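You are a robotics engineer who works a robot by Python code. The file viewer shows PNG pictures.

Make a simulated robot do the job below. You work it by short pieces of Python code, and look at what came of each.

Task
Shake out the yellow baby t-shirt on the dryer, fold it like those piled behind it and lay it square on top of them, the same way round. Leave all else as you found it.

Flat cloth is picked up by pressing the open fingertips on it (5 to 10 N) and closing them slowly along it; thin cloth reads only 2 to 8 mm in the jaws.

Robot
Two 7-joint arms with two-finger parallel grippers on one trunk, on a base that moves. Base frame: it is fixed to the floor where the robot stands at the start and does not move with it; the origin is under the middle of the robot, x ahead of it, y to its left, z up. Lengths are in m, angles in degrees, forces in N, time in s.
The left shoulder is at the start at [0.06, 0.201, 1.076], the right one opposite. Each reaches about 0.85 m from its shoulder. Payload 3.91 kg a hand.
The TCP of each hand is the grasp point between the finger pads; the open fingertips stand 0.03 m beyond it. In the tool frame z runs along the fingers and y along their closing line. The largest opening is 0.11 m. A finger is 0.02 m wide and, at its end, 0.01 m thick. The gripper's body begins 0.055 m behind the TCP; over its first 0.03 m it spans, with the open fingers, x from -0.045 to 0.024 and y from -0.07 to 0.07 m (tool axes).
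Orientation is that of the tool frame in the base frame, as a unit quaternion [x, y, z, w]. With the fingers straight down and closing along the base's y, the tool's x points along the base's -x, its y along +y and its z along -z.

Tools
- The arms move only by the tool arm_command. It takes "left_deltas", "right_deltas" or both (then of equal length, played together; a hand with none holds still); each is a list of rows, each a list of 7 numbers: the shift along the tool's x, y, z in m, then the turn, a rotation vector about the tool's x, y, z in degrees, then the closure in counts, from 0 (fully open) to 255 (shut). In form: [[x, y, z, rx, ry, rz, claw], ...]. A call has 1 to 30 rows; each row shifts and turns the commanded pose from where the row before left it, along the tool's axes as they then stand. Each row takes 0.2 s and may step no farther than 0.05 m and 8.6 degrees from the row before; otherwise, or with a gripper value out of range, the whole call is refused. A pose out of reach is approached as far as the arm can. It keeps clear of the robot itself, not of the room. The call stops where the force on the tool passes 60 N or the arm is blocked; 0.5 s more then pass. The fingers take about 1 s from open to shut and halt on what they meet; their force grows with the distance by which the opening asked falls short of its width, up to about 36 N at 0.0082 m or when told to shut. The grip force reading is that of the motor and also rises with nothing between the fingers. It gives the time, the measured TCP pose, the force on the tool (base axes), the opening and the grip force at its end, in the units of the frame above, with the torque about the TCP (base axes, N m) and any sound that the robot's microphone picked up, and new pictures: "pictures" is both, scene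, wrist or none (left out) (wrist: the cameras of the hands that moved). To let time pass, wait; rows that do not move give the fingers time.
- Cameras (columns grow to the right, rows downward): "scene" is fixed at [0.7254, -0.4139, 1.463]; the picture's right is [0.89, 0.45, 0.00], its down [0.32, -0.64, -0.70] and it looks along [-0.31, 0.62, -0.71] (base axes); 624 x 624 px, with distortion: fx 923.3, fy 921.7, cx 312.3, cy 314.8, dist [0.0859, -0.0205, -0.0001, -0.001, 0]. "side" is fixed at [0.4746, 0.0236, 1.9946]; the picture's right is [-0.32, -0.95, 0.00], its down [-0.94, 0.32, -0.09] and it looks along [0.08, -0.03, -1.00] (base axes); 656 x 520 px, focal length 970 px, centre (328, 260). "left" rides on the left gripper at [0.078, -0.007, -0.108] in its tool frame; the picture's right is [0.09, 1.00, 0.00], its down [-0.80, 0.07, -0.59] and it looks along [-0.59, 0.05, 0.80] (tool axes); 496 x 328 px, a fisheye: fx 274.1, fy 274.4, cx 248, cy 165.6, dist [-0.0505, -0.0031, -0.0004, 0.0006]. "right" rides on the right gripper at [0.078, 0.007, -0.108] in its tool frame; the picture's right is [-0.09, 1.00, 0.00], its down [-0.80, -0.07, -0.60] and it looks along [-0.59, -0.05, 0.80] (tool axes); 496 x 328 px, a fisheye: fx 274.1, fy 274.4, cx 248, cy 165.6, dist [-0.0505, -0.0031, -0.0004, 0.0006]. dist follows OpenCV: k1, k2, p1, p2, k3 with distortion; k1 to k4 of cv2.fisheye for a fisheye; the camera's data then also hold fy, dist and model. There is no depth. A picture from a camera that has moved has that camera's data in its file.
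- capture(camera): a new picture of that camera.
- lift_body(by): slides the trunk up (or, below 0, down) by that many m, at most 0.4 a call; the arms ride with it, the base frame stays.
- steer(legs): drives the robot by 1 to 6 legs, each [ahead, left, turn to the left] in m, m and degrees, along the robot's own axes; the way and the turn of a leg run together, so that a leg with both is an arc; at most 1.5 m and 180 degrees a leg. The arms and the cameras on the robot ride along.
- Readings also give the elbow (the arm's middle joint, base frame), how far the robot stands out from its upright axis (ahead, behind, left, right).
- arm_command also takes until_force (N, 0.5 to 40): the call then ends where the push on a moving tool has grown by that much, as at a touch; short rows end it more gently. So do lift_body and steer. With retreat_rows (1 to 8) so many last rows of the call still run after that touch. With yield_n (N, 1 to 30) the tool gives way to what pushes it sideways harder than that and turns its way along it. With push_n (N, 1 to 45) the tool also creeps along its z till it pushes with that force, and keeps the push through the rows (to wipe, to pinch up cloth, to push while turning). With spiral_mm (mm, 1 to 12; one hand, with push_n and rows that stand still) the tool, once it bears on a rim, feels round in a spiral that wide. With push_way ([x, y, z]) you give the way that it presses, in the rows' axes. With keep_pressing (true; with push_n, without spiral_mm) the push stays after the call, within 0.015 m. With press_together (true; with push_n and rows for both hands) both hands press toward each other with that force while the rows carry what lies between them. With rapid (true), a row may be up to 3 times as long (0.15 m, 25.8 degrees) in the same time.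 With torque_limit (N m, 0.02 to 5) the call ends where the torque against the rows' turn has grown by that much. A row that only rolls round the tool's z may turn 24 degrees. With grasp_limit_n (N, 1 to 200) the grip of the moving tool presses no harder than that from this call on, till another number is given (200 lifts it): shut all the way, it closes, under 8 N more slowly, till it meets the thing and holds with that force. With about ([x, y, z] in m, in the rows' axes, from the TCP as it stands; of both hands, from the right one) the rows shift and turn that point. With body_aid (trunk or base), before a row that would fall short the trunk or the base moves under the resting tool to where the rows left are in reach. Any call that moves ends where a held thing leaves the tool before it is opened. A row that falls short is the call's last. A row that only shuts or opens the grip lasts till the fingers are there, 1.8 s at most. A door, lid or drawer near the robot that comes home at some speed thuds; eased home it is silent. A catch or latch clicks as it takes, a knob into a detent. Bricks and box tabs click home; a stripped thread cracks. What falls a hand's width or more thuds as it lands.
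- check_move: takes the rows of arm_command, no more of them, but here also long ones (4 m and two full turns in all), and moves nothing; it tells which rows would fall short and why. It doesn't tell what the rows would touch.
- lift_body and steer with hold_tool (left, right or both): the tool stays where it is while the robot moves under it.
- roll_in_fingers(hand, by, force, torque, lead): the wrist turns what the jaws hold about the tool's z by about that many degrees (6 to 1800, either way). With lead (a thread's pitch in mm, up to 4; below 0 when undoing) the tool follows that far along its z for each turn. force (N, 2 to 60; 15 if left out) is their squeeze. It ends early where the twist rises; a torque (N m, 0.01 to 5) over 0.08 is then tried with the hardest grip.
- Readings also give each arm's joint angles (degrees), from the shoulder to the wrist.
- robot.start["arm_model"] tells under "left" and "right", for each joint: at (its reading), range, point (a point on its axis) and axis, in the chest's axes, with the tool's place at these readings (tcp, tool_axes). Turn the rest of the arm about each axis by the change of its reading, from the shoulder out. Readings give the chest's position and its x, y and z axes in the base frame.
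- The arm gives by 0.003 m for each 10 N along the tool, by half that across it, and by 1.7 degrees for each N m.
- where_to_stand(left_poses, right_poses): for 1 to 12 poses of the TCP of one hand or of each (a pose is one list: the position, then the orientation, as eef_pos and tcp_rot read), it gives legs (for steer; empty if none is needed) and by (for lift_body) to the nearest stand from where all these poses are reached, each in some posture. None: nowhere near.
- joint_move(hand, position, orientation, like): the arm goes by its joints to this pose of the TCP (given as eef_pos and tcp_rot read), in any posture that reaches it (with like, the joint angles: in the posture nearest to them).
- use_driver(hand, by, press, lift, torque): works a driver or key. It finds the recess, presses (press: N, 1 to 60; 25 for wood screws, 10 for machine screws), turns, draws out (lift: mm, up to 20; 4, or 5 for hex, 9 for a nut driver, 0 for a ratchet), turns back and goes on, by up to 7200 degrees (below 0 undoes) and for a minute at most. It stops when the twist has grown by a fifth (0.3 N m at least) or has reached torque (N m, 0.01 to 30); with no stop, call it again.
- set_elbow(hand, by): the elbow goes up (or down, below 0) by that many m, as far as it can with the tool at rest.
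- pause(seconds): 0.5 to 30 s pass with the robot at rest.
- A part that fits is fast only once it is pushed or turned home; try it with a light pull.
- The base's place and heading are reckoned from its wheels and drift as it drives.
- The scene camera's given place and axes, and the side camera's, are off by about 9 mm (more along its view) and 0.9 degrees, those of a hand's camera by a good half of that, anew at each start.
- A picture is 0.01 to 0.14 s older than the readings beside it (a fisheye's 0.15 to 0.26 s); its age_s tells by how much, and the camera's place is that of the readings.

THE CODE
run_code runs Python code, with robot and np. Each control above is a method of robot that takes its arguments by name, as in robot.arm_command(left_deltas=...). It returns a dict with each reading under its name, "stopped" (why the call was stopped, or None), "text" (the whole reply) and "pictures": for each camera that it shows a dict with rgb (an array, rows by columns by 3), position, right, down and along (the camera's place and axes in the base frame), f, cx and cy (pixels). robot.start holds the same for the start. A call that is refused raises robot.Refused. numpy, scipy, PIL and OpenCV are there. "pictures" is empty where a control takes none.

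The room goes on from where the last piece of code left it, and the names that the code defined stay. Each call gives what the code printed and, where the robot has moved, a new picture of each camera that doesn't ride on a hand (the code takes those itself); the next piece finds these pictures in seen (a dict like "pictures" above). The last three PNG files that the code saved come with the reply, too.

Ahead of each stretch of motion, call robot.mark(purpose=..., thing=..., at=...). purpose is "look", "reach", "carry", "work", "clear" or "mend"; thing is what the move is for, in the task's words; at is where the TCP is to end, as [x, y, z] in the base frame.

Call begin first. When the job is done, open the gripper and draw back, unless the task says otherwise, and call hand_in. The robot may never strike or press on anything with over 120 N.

Request:
begin()

```text
The code runs in /workdir/runs/start0.
time: 0.0
left_eef_pos: [0.5374, 0.2225, 1.0127]
left_tcp_rot: [0.0, 1.0, 0.0, 0.0]
left_contact_force: [0.0, 0.0, 0.0]
left_torque: [0.0, 0.0, 0.0]
left_opening: 0.11
left_gripper_force: 0.0
left_joint angles: [-4.1, 35.1, -0.8, 80.4, -21.3, 67.1, 12.2]
left_elbow: [0.254, 0.283, 1.34]
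right_eef_pos: [0.4206, -0.1468, 1.0297]
right_tcp_rot: [0.0, 1.0, 0.0, -0.001]
right_contact_force: [0.0, 0.0, 0.0]
right_torque: [0.0, 0.0, 0.0]
right_opening: 0.11
right_gripper_force: 0.0
right_joint angles: [-16.6, 21.1, -0.2, 105.0, -21.8, 61.6, 28.2]
right_elbow: [0.176, -0.277, 1.384]
trunk travel left (down, up): [-0.52, 0.07]
robot x, y, heading: [-0.0018, -0.0005, 0.2]
stands out: [0.58, 0.29, 0.35, 0.34]
chest position: [0.0022, 0.0001, 1.0754]
chest axes: [[1.0, 0.0, -0.002], [0.0, 1.0, -0.0001], [0.002, 0.0001, 1.0]]
at 0 s; pictures: scene, side
```

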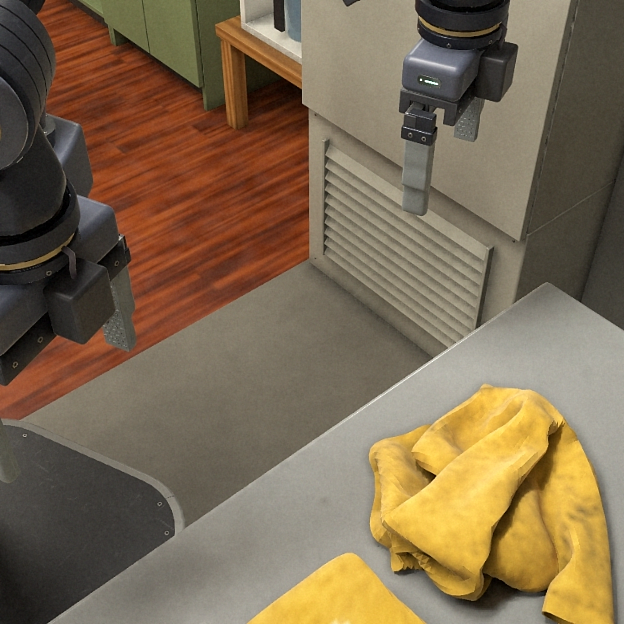

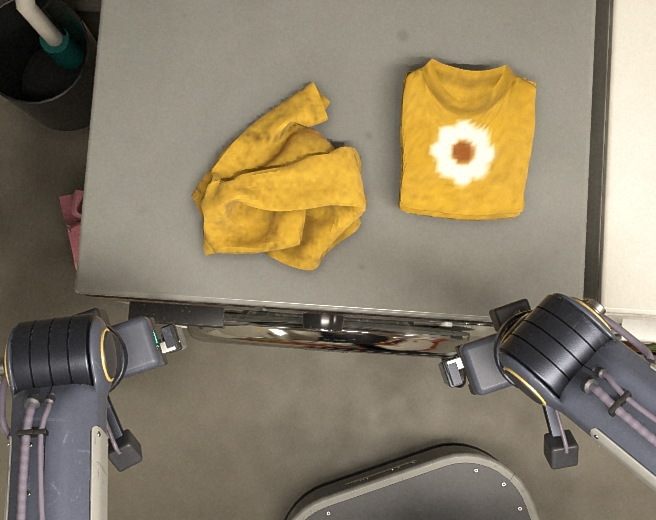

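```python
import numpy as np, cv2
from PIL import Image
print(robot.start.keys())
for k,v in robot.start['pictures'].items():
    print(k, {a:(b if a!='rgb' else b.shape) for a,b in v.items()})
print(robot.start['arm_model'])
print([m for m in dir(robot) if not m.startswith('_')])
def up(img, name, s=2, box=None):
    if box is not None:
        img = img[box[1]:box[3], box[0]:box[2]]
    Image.fromarray(cv2.resize(np.ascontiguousarray(img), None, fx=s, fy=s, interpolation=cv2.INTER_CUBIC)).save(name)
P=robot.start['pictures']
up(P['side']['rgb'],'a.png',2)
up(P['side']['rgb'],'b.png',5,(380,40,560,240))
up(P['side']['rgb'],'c.png',5,(180,70,380,290))
```

```text
dict_keys(['stopped', 'text', 'time', 'left_eef_pos', 'left_tcp_rot', 'left_contact_force', 'left_torque', 'left_opening', 'left_gripper_force', 'left_joint angles', 'left_elbow', 'right_eef_pos', 'right_tcp_rot', 'right_contact_force', 'right_torque', 'right_opening', 'right_gripper_force', 'right_joint angles', 'right_elbow', 'trunk travel left (down, up)', 'robot x, y, heading', 'stands out', 'chest position', 'chest axes', 'pictures', 'arm_model'])
scene {'position': array([ 0.7254, -0.4139,  1.463 ]), 'right': array([0.8931, 0.4498, 0.    ]), 'down': array([ 0.3214, -0.6382, -0.6995]), 'along': array([-0.3146,  0.6248, -0.7146]), 'f': 923.3, 'cx': 312.3, 'cy': 314.8, 'fy': 921.7, 'dist': array([ 0.0859, -0.0205, -0.0001, -0.001 ,  0.    ]), 'model': 'radial', 'age_s': 0.026, 'rgb': (624, 624, 3)}
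right {'position': array([ 0.343 , -0.1406,  1.1399]), 'right': array([8.720e-02, 9.962e-01, 7.000e-04]), 'down': array([ 0.8016, -0.0707,  0.5937]), 'along': array([ 0.5916, -0.0512, -0.8047]), 'f': 274.1, 'cx': 248.0, 'cy': 165.6, 'fy': 274.4, 'dist': array([-0.0505, -0.0031, -0.0004,  0.0006]), 'model': 'fisheye', 'age_s': 0.171, 'rgb': (328, 496, 3)}
left {'position': array([0.4613, 0.2148, 1.1211]), 'right': array([-8.910e-02,  9.961e-01,  2.000e-04]), 'down': array([0.8014, 0.0716, 0.5938]), 'along': array([ 0.5914,  0.0531, -0.8046]), 'f': 274.1, 'cx': 248.0, 'cy': 165.6, 'fy': 274.4, 'dist': array([-0.0505, -0.0031, -0.0004,  0.0006]), 'model': 'fisheye', 'age_s': 0.224, 'rgb': (328, 496, 3)}
side {'position': array([0.4746, 0.0236, 1.9946]), 'right': array([-0.3208, -0.9472,  0.    ]), 'down': array([-0.9434,  0.3195, -0.0883]), 'along': array([ 0.0837, -0.0283, -0.9961]), 'f': 970.3, 'cx': 328.0, 'cy': 260.0, 'age_s': 0.024, 'rgb': (520, 656, 3)}
{'left': {'at': [-4.09, 35.13, -0.84, 80.4, -21.29, 67.12, 12.25], 'range': [[-129.0, 129.0], [-84.0, 118.0], [-147.0, 147.0], [2.0, 152.0], [-164.0, 164.0], [-115.0, 115.0], [-172.0, 172.0]], 'point': [[0.0581, 0.1461, -0.1508], [0.0578, 0.2013, 0.0004], [0.1159, 0.2258, 0.0798], [0.2513, 0.283, 0.2652], [0.3413, 0.2635, 0.2267], [0.5326, 0.2222, 0.1448], [0.5329, 0.2222, 0.0748]], 'axis': [[-0.0019, 0.3428, 0.9394], [0.0721, 0.937, -0.3418], [-0.5724, -0.2417, -0.7835], [0.0601, 0.9406, -0.3341], [-0.9018, 0.1947, 0.3859], [0.2115, 0.9774, 0.001], [-0.0033, -0.0003, 1.0]], 'slides': [False, False, False, False, False, False, False], 'tcp': [0.5333, 0.2223, -0.0602], 'tool_axes': [[-1.0, -0.0007, -0.0033], [-0.0007, 1.0, 0.0003], [0.0033, 0.0003, -1.0]]}, 'right': {'at': [-16.62, 21.05, -0.2, 105.0, -21.85, 61.58, 28.18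], 'range': [[-129.0, 129.0], [-84.0, 118.0], [-147.0, 147.0], [2.0, 152.0], [-164.0, 164.0], [-115.0, 115.0], [-172.0, 172.0]], 'point': [[0.0581, -0.1463, -0.1509], [0.0578, -0.2015, 0.0003], [0.0925, -0.2242, 0.0929], [0.1735, -0.2771, 0.3088], [0.2511, -0.2356, 0.2615], [0.4158, -0.1473, 0.1612], [0.416, -0.1472, 0.0912]], 'axis': [[0.0019, 0.343, -0.9393], [-0.2868, 0.9001, 0.3281], [0.3423, -0.2236, 0.9126], [-0.2837, 0.9013, 0.3273], [0.7766, 0.4162, -0.4731], [-0.4727, 0.8813, -0.0006], [0.0031, 0.001, -1.0]], 'slides': [False, False, False, False, False, False, False], 'tcp': [0.4165, -0.1471, -0.0438], 'tool_axes': [[-1.0, -0.0004, -0.0031], [-0.0004, 1.0, 0.001], [0.0031, 0.001, -1.0]]}}
['Refused', 'start']
at 0 s; pictures: a.png, b.png, c.png
```

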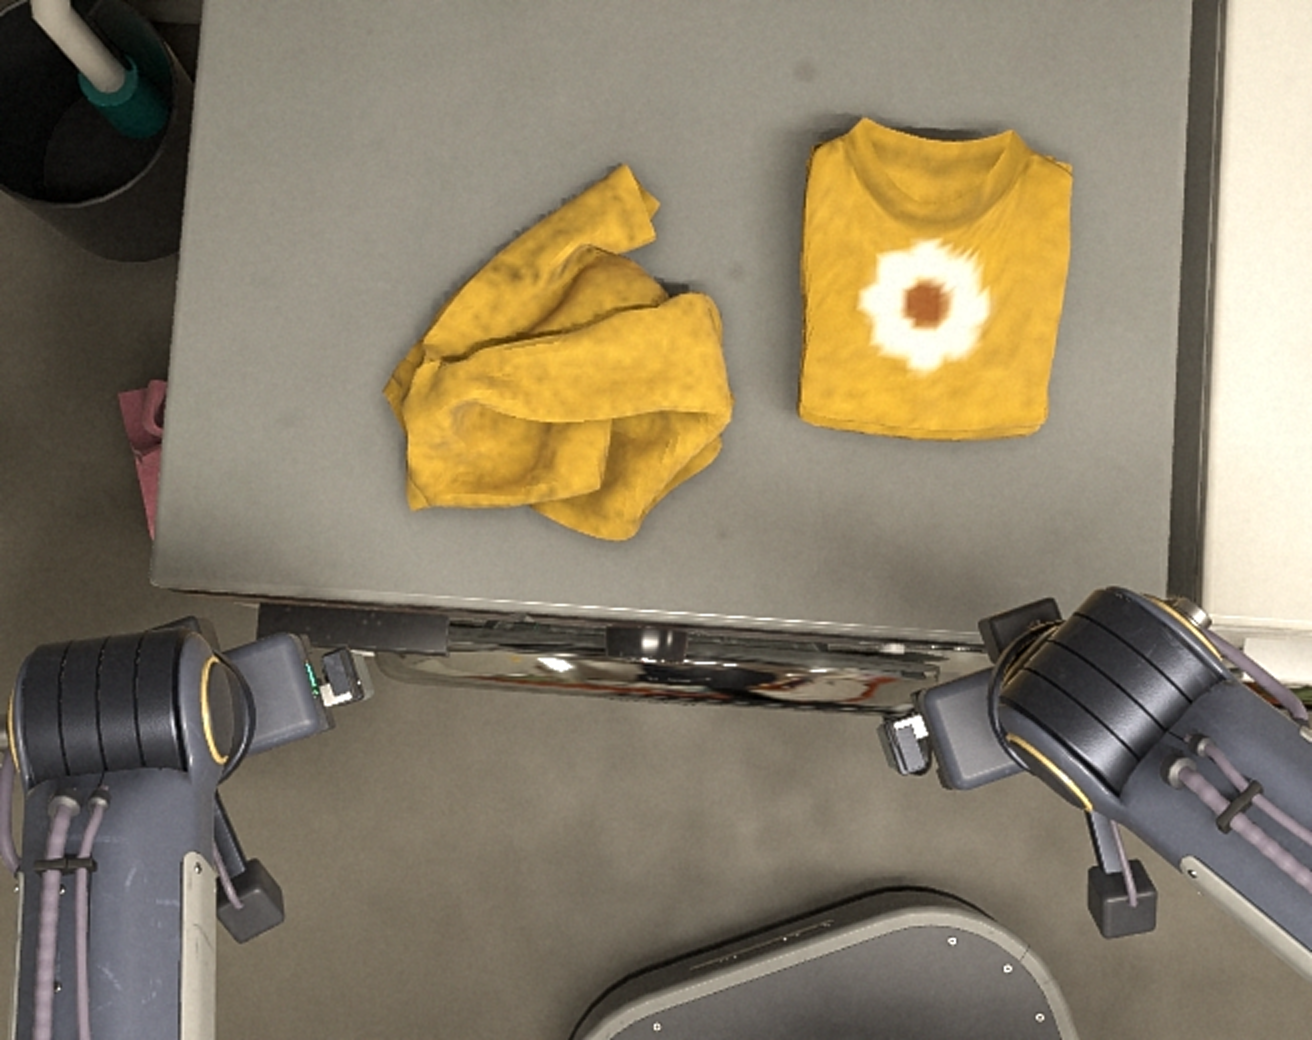

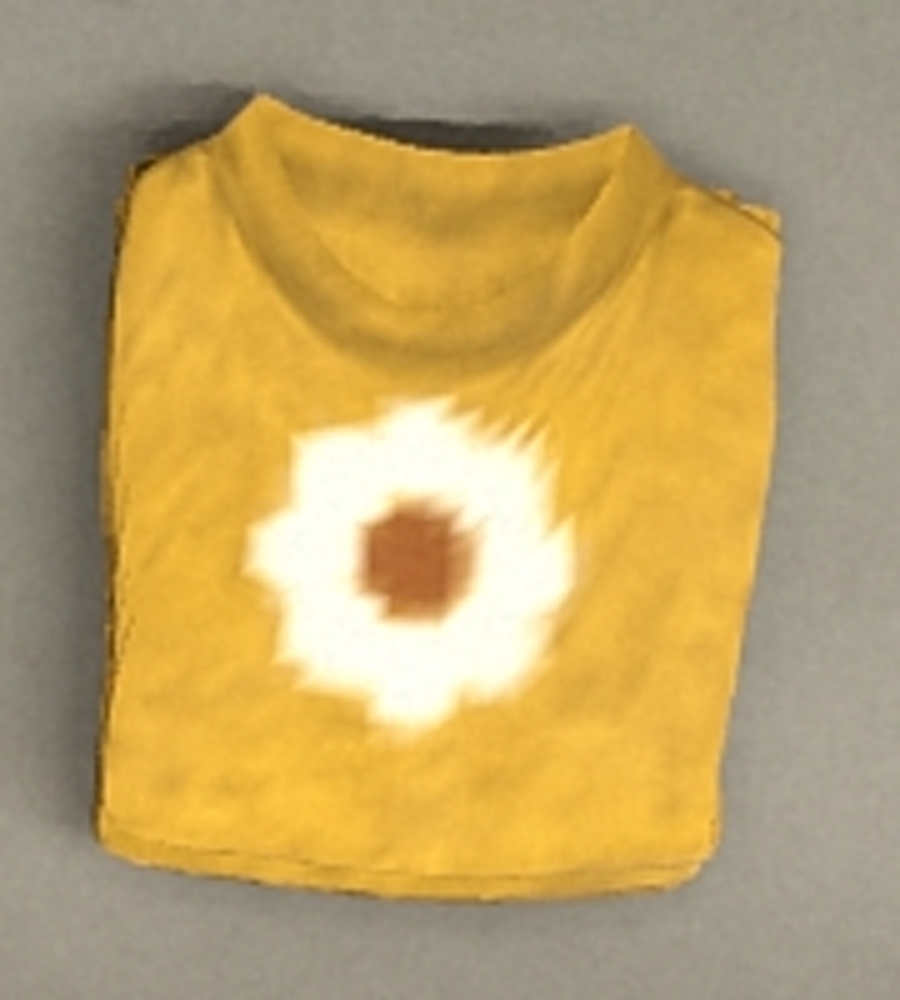

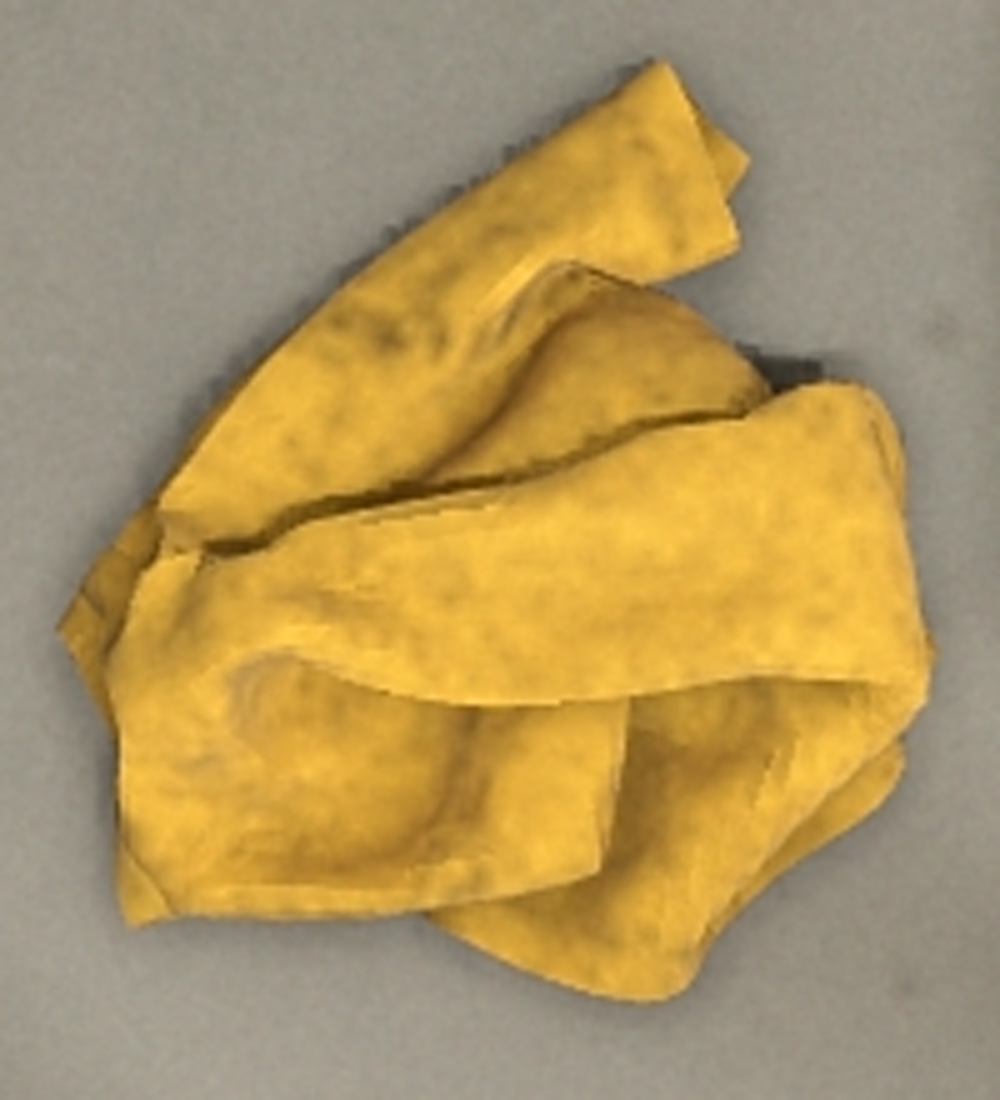

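```python
from scipy.spatial.transform import Rotation as Rot
def K(c): return np.array([[c['f'],0,c['cx']],[0,c.get('fy',c['f']),c['cy']],[0,0,1.]])
def RC(c): return np.array([c['right'],c['down'],c['along']]).T
def ray(c,uv):
    p=np.array(uv,float).reshape(-1,1,2)
    if c.get('model')=='fisheye': n=cv2.fisheye.undistortPoints(p,K(c),np.array(c['dist'],float)).reshape(-1,2)
    else: n=cv2.undistortPoints(p,K(c),np.array(c.get('dist',np.zeros(5)),float)).reshape(-1,2)
    d=np.c_[n,np.ones(len(n))]@RC(c).T
    d/=np.linalg.norm(d,axis=1)[:,None]
    return d[0] if np.ndim(uv)==1 else d
def onz(c,uv,z):
    d=ray(c,uv); o=np.array(c['position'])
    t=(z-o[2])/d[...,2]
    return o+d*t[...,None] if d.ndim>1 else o+d*t
def proj(c,X):
    X=np.array(X,float); q=(X.reshape(-1,3)-c['position'])@RC(c)
    if c.get('model')=='fisheye': u,_=cv2.fisheye.projectPoints(q.reshape(-1,1,3),np.zeros(3),np.zeros(3),K(c),np.array(c['dist'],float))
    else: u,_=cv2.projectPoints(q.reshape(-1,1,3),np.zeros(3),np.zeros(3),K(c),np.array(c.get('dist',np.zeros(5)),float))
    u=u.reshape(-1,2)
    return u[0] if X.ndim==1 else u
def tri(*obs):
    A=np.zeros((3,3));b=np.zeros(3)
    for c,uv in obs:
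        d=ray(c,uv);M=np.eye(3)-np.outer(d,d);A+=M;b+=M@c['position']
    X=np.linalg.solve(A,b)
    return X,[np.round(proj(c,X)-uv,1) for c,uv in obs]
np.set_printoptions(precision=4,suppress=True)
S0,C0=P['side'],P['scene']
print('corner',tri((S0,(76,292)),(C0,(547,283))))
print('pile corner',tri((S0,(400,207)),(C0,(351,553))))
print('heap tip',tri((S0,(206,254)),(C0,(377,443))))
print('heap tip2',tri((S0,(192,196)),(C0,(487,385))))
print('sleeve',tri((S0,(327,119)),(C0,(543,609))))
up(C0['rgb'],'a.png',4,(340,360,624,624))
up(P['left']['rgb'],'b.png',2.5)
up(P['right']['rgb'],'c.png',2.5)
```

```text
corner (array([0.6335, 0.2911, 0.8231]), [array([0.2, 0.3]), array([ 0.6, -0. ])])
pile corner (array([ 0.5996, -0.1057,  0.8877]), [array([-0.4, -0.4]), array([-0.9, -0. ])])
heap tip (array([0.5897, 0.1045, 0.7694]), [array([32.2, 26.1]), array([55.5, -9.6])])
heap tip2 (array([0.6601, 0.1042, 0.8824]), [array([18.4, 19.9]), array([38.6, -3.8])])
sleeve (array([ 0.7311, -0.0626,  0.8494]), [array([0.5, 0.7]), array([1.6, 0. ])])
at 0 s; pictures: a.png, b.png, c.png
```

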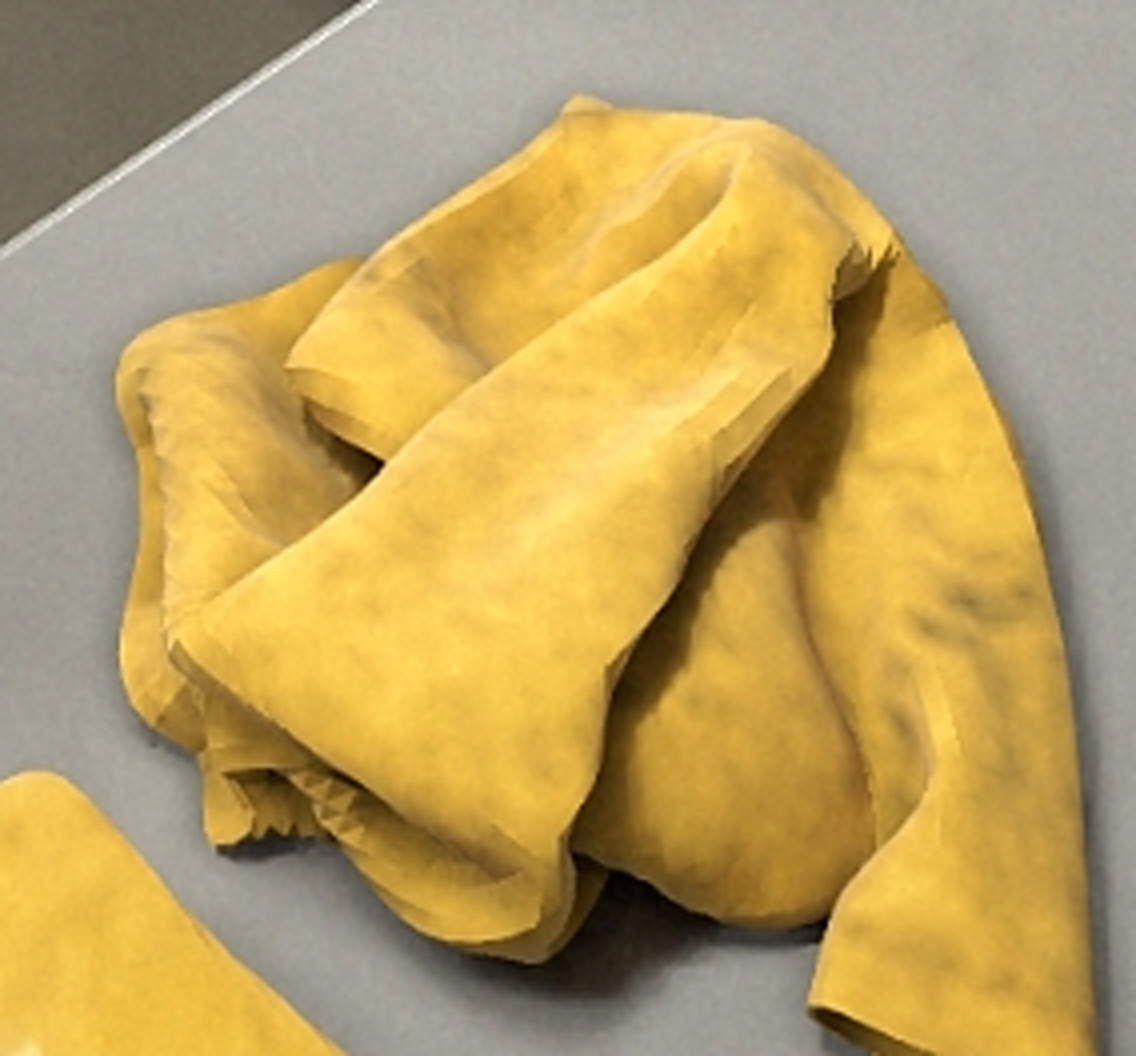

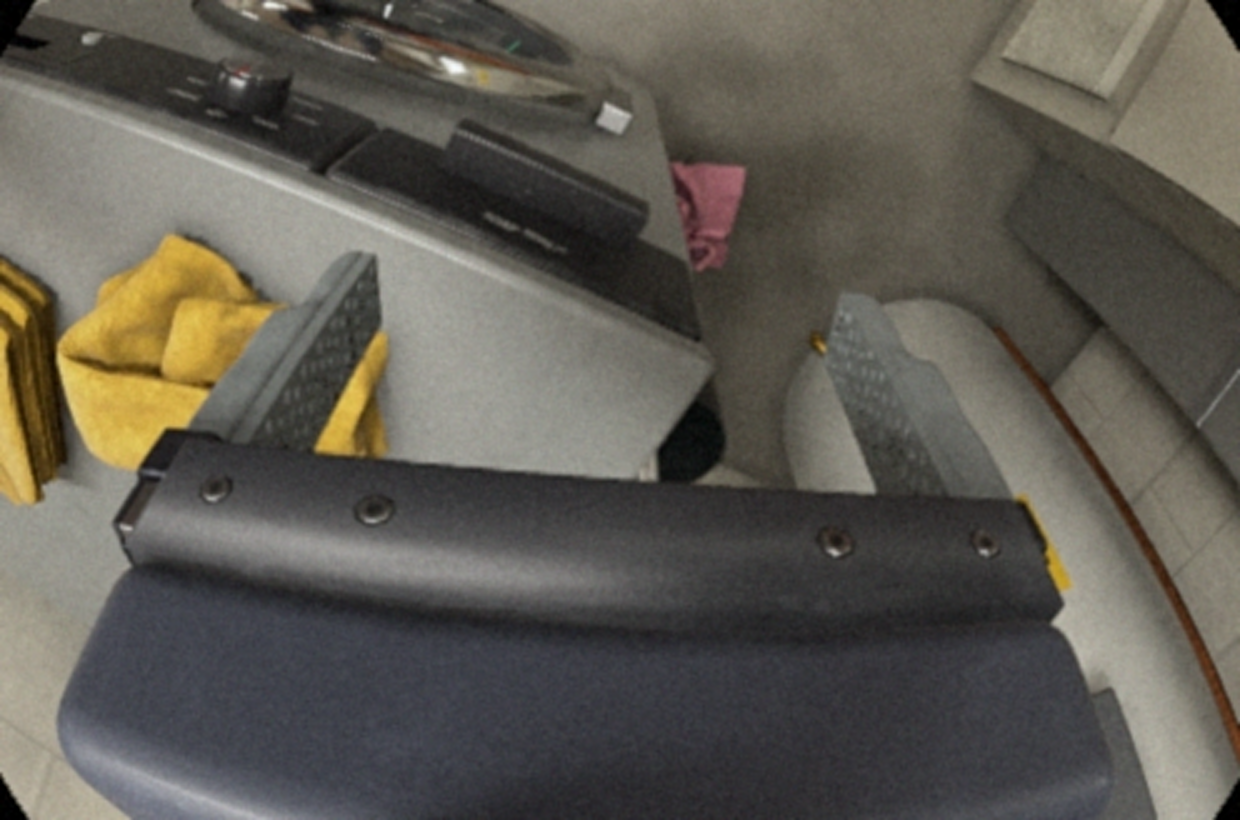

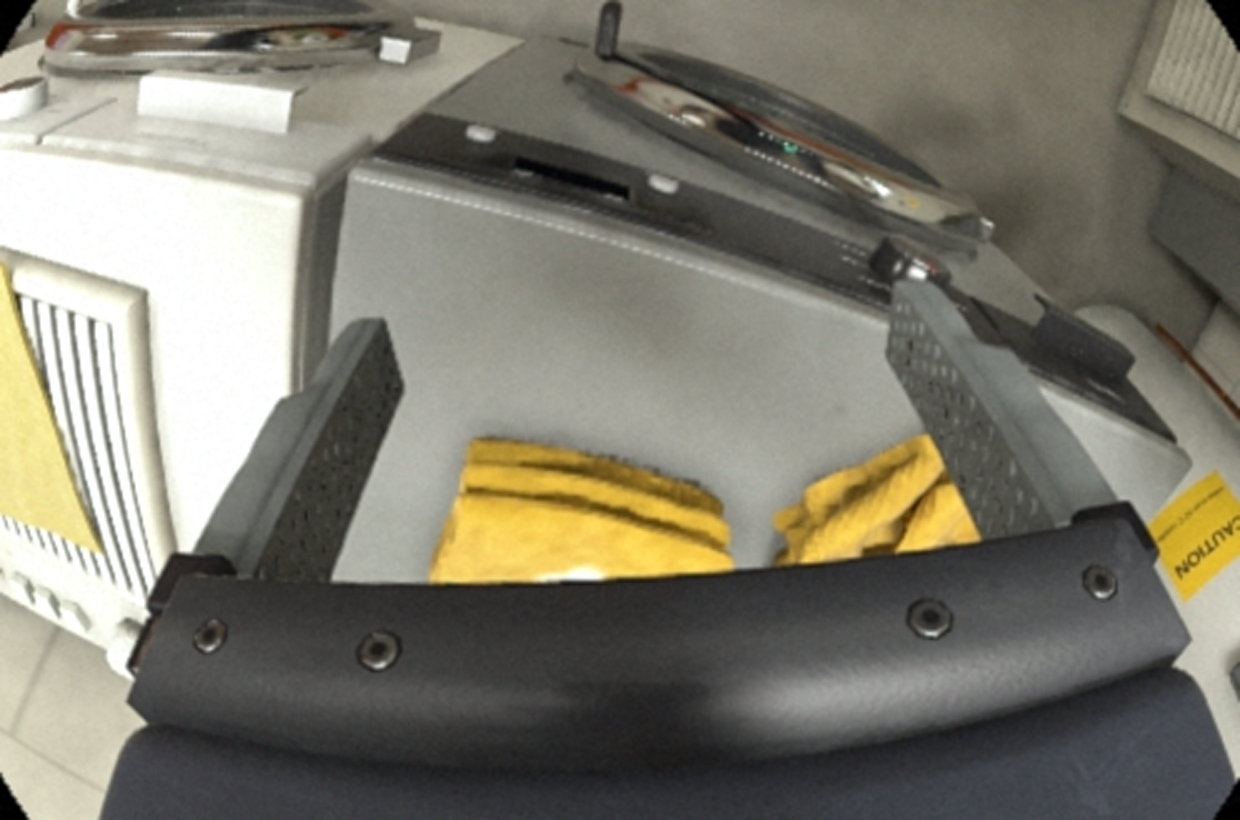

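```python
for z in (0.82,0.83,0.85):
    print(z, onz(S0,[(76,292),(488,317),(585,290),(595,0),(101,0)],z))
print(onz(C0,[(547,283),(50,622),(624,330)],0.83))
print('pile',onz(S0,[(400,207),(523,212),(536,85),(406,74),(432,59),(506,65),(462,151)],0.888))
R0=P['right'];L0=P['left']
print('corner L',tri((S0,(76,292)),(C0,(547,283)),(L0,(713/2.5,358/2.5)),(R0,(1188/2.5,456/2.5))))
print('corner L',tri((L0,(713/2.5,358/2.5)),(R0,(1188/2.5,456/2.5))))
print('pile near-left',tri((S0,(400,207)),(R0,(728/2.5,545/2.5))))
print('pile near-right',tri((S0,(523,212)),(R0,(462/2.5,492/2.5))))
print('heap near',tri((S0,(313,269)),(L0,(170/2.5,237/2.5))))
```

```text
0.82 [[ 0.6344  0.292   0.82  ]
 [ 0.4457 -0.1708  0.82  ]
 [ 0.4388 -0.2931  0.82  ]
 [ 0.7744 -0.4288  0.82  ]
 [ 0.9717  0.1537  0.82  ]]
0.83 [[ 0.633   0.2897  0.83  ]
 [ 0.446  -0.1692  0.83  ]
 [ 0.4391 -0.2904  0.83  ]
 [ 0.7719 -0.425   0.83  ]
 [ 0.9675  0.1526  0.83  ]]
0.85 [[ 0.6303  0.2851  0.85  ]
 [ 0.4465 -0.1658  0.85  ]
 [ 0.4397 -0.285   0.85  ]
 [ 0.7668 -0.4173  0.85  ]
 [ 0.959   0.1503  0.85  ]]
[[ 0.634   0.2832  0.83  ]
 [ 0.4178 -0.2197  0.83  ]
 [ 0.7164  0.253   0.83  ]]
pile [[ 0.599  -0.1059  0.888 ]
 [ 0.5481 -0.238   0.888 ]
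 [ 0.6836 -0.3026  0.888 ]
 [ 0.7444 -0.1637  0.888 ]
 [ 0.7516 -0.1982  0.888 ]
 [ 0.7172 -0.2776  0.888 ]
 [ 0.6377 -0.1952  0.888 ]]
corner L (array([0.6326, 0.2798, 0.8441]), [array([ 4.9, -3. ]), array([ 0.3, -8.8]), array([3.8, 3.7]), array([-2.6, -3.2])])
corner L (array([0.622 , 0.2703, 0.8602]), [array([-1.1,  2.9]), array([ 0.4, -1.8])])
pile near-left (array([ 0.5973, -0.106 ,  0.9093]), [array([ 1.9, -1.3]), array([ 2. , -0.7])])
pile near-right (array([ 0.5464, -0.2313,  0.9147]), [array([-0.4,  0. ]), array([-0.3,  0. ])])
heap near (array([0.5652, 0.0115, 0.8652]), [array([-0.1, -0.1]), array([-0., -0.])])
at 0 s; pictures: none, as the robot has not moved
```

```python
def cap(name,n=1):
    cs=[robot.capture(camera=name)['pictures'][name] for i in range(n)]
    c=dict(cs[-1]); c['rgb']=np.clip(np.mean([x['rgb'].astype(float) for x in cs],0),0,255).astype(np.uint8)
    return c
S=cap('side',6);C=cap('scene',6);L=cap('left',8);Rr=cap('right',8)
def enh(img,lo=60,hi=235):
    g=img[...,:2].astype(float).mean(-1)
    g=np.clip((g-lo)/(hi-lo),0,1)*255
    cl=cv2.createCLAHE(3.0,(6,6)).apply(g.astype(np.uint8))
    return np.dstack([cl]*3)
up(enh(S['rgb'][70:290,180:380]),'a.png',5)
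up(enh(C['rgb'][360:624,340:624]),'b.png',4)
a=cv2.resize(L['rgb'][80:220,0:170],None,fx=6,fy=6,interpolation=cv2.INTER_CUBIC)
b=cv2.resize(Rr['rgb'][160:240,160:400],None,fx=4.25,fy=4.25,interpolation=cv2.INTER_CUBIC)
Image.fromarray(np.vstack([a,b])).save('c.png')
print(onz(C0,[(311,260),(430,355)],0.0))
for z in (0.2,0.3,0.4): print(onz(S0,[(450,443),(330,481),(287,519),(520,485)],z))
```

```text
[[-0.0027  1.0254  0.    ]
 [ 0.3584  0.8708  0.    ]]
[[ 0.2362 -0.1308  0.2   ]
 [ 0.2418  0.0987  0.2   ]
 [ 0.2026  0.1943  0.2   ]
 [ 0.1241 -0.2264  0.2   ]]
[[ 0.2494 -0.1222  0.3   ]
 [ 0.2548  0.0945  0.3   ]
 [ 0.2177  0.1848  0.3   ]
 [ 0.1436 -0.2125  0.3   ]]
[[ 0.2627 -0.1136  0.4   ]
 [ 0.2677  0.0903  0.4   ]
 [ 0.2329  0.1753  0.4   ]
 [ 0.1632 -0.1986  0.4   ]]
at 0 s; pictures: a.png, b.png, c.png
```

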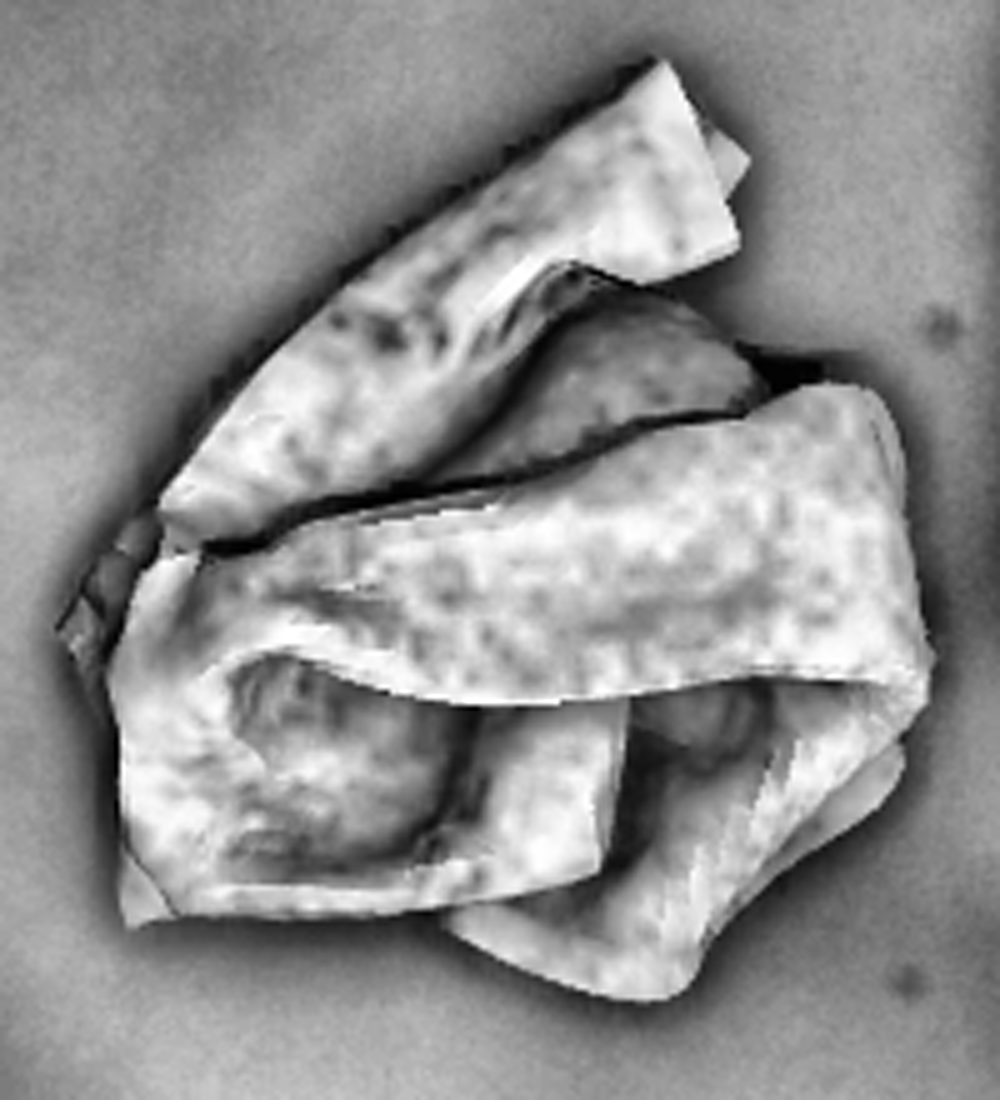

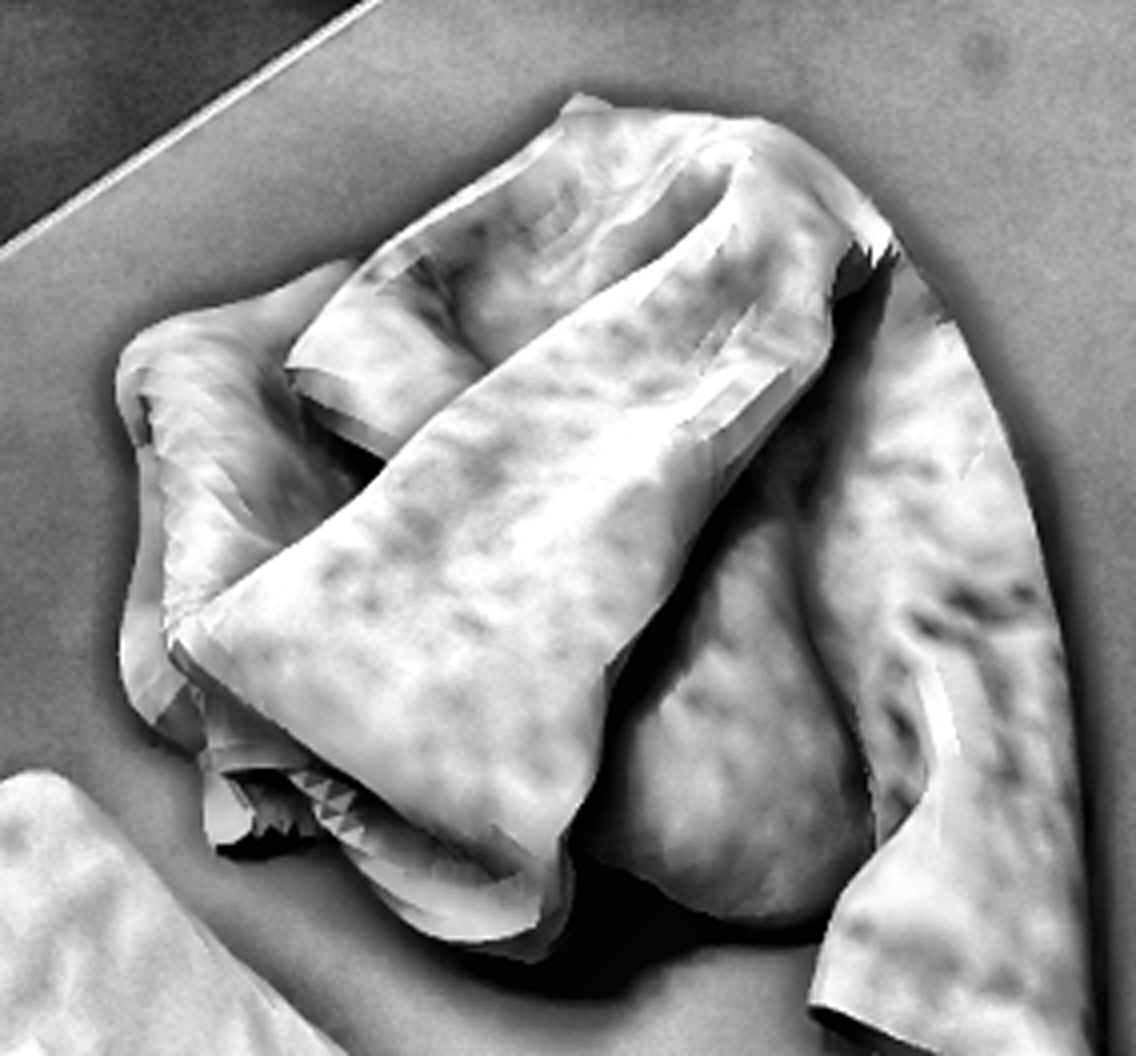

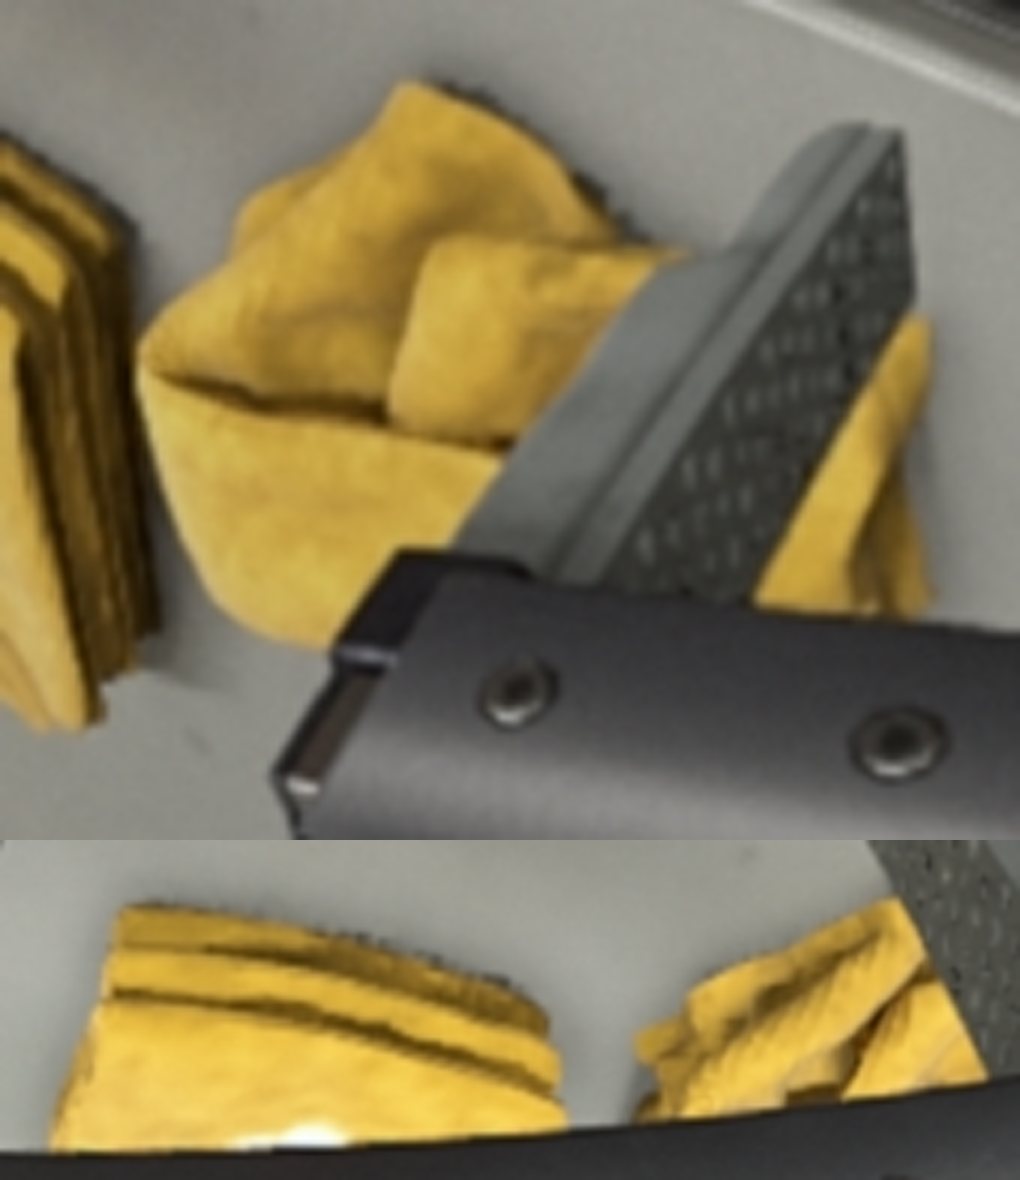

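```python
TH=np.radians(-22.2)
U=np.array([np.cos(TH),np.sin(TH),0]);V=np.array([-np.sin(TH),np.cos(TH),0]);Z=np.array([0,0,1.])
B=np.array([U,V,Z]).T
def W(u,v,z): return B@np.array([u,v,z])
def D(p): return np.array(p)@B
print('edge',D(onz(S0,[(76,292),(488,317),(585,290),(595,0),(101,0)],0.85)))
for z in (0.4,0.5,0.6,0.7): print('door',D(onz(S0,[(340,352),(440,356),(322,329)],z)))
print('pile',D(onz(S0,[(400,207),(523,212),(536,85),(406,74),(432,59),(506,65),(462,151)],0.905)))
print('heap',D(onz(S0,[(313,83),(327,119),(330,102),(206,254),(192,196),(313,269),(366,205)],0.865)))
Rd=Rot.from_matrix(np.array([-U,V,-Z]).T)
q=list(Rd.as_quat())
print(robot.where_to_stand(left_poses=[list(W(0.80,0.40,0.88))+q,list(W(0.52,0.40,0.88))+q,list(W(0.70,0.12,0.94))+q],right_poses=[list(W(0.80,0.17,0.88))+q,list(W(0.52,0.42,0.88))+q,list(W(0.72,0.0,0.94))+q])['text'])
```

```text
edge [[ 0.4759  0.5021  0.85  ]
 [ 0.476   0.0151  0.85  ]
 [ 0.5148 -0.0977  0.85  ]
 [ 0.8676 -0.0966  0.85  ]
 [ 0.8311  0.5016  0.85  ]]
door [[0.422  0.1811 0.4   ]
 [0.4255 0.0174 0.4   ]
 [0.4577 0.2128 0.4   ]]
door [[0.4226 0.1823 0.5   ]
 [0.4258 0.0289 0.5   ]
 [0.456  0.212  0.5   ]]
door [[0.4231 0.1836 0.6   ]
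 [0.4261 0.0405 0.6   ]
 [0.4543 0.2113 0.6   ]]
door [[0.4236 0.1848 0.7   ]
 [0.4264 0.052  0.7   ]
 [0.4526 0.2106 0.7   ]]
pile [[ 0.5921  0.1294  0.905 ]
 [ 0.5949 -0.01    0.905 ]
 [ 0.7424 -0.0185  0.905 ]
 [ 0.7462  0.1309  0.905 ]
 [ 0.7655  0.102   0.905 ]
 [ 0.7637  0.0168  0.905 ]
 [ 0.6606  0.0624  0.905 ]]
heap [[0.7401 0.238  0.865 ]
 [0.6977 0.2187 0.865 ]
 [0.7184 0.2164 0.865 ]
 [0.5289 0.3502 0.865 ]
 [0.5962 0.3715 0.865 ]
 [0.5189 0.2242 0.865 ]
 [0.598  0.1667 0.865 ]]
legs: None
by: None
at 0 s; pictures: scene, side
```

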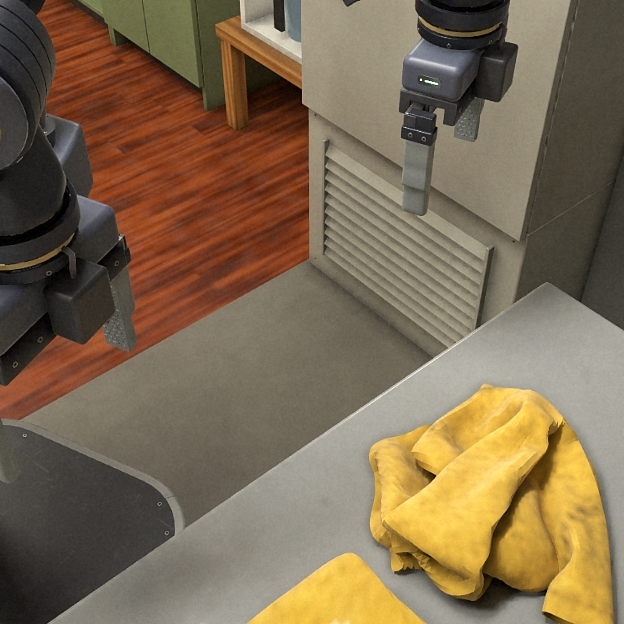

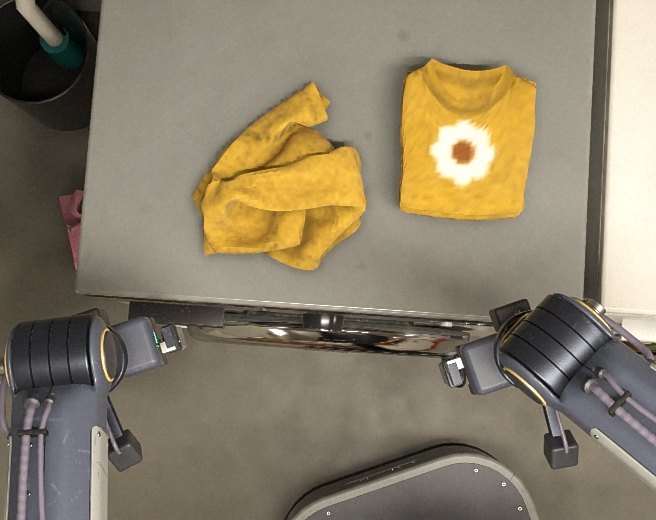

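```python
st=robot.start
x0,y0,h0=st['robot x, y, heading']
tgt=W(0.10,0.21,0)
dth=TH-np.radians(h0)
d=Rot.from_euler('z',-h0,degrees=True).apply(tgt-[x0,y0,0])[:2]
M=np.array([[np.sin(dth)/dth,-(1-np.cos(dth))/dth],[(1-np.cos(dth))/dth,np.sin(dth)/dth]])
a,l=np.linalg.solve(M,d); print(tgt,a,l)
robot.mark(purpose='reach',thing='yellow baby t-shirt',at=list(W(0.64,0.43,1.01)))
st=robot.steer(legs=[[float(a),float(l),float(np.degrees(dth))]])
print(st['text'])
L=cap('left',4);Rr=cap('right',4)
up(L['rgb'],'b.png',2.5);up(Rr['rgb'],'c.png',2.5)
```

```text
[0.1719 0.1566 0.    ] 0.14145539776554675 0.1886102957036909
time: 2.1
left_eef_pos: [0.7591, 0.1566, 1.0127]
left_tcp_rot: [0.196, 0.981, 0.0, -0.001]
left_contact_force: [0.2, 0.0, -0.3]
left_torque: [-0.01, 0.03, 0.0]
left_opening: 0.11
left_gripper_force: 0.0
left_joint angles: [-4.1, 35.2, -0.8, 80.3, -21.3, 67.2, 12.2]
left_elbow: [0.521, 0.321, 1.34]
right_eef_pos: [0.5093, -0.1396, 1.0297]
right_tcp_rot: [0.196, 0.981, 0.0, -0.001]
right_contact_force: [-0.2, 0.0, -0.4]
right_torque: [0.01, -0.02, 0.01]
right_opening: 0.11
right_gripper_force: 0.1
right_joint angles: [-16.6, 21.1, -0.2, 104.9, -21.8, 61.7, 28.2]
right_elbow: [0.234, -0.166, 1.384]
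trunk travel left (down, up): [-0.52, 0.07]
robot x, y, heading: [0.1769, 0.1585, -22.7]
stands out: [0.58, 0.29, 0.35, 0.34]
chest position: [0.1794, 0.1571, 1.0754]
chest axes: [[0.923, -0.3849, -0.0022], [0.3849, 0.923, -0.0002], [0.0021, -0.0006, 1.0]]
at 2 s; pictures: scene, side, b.png, c.png
```

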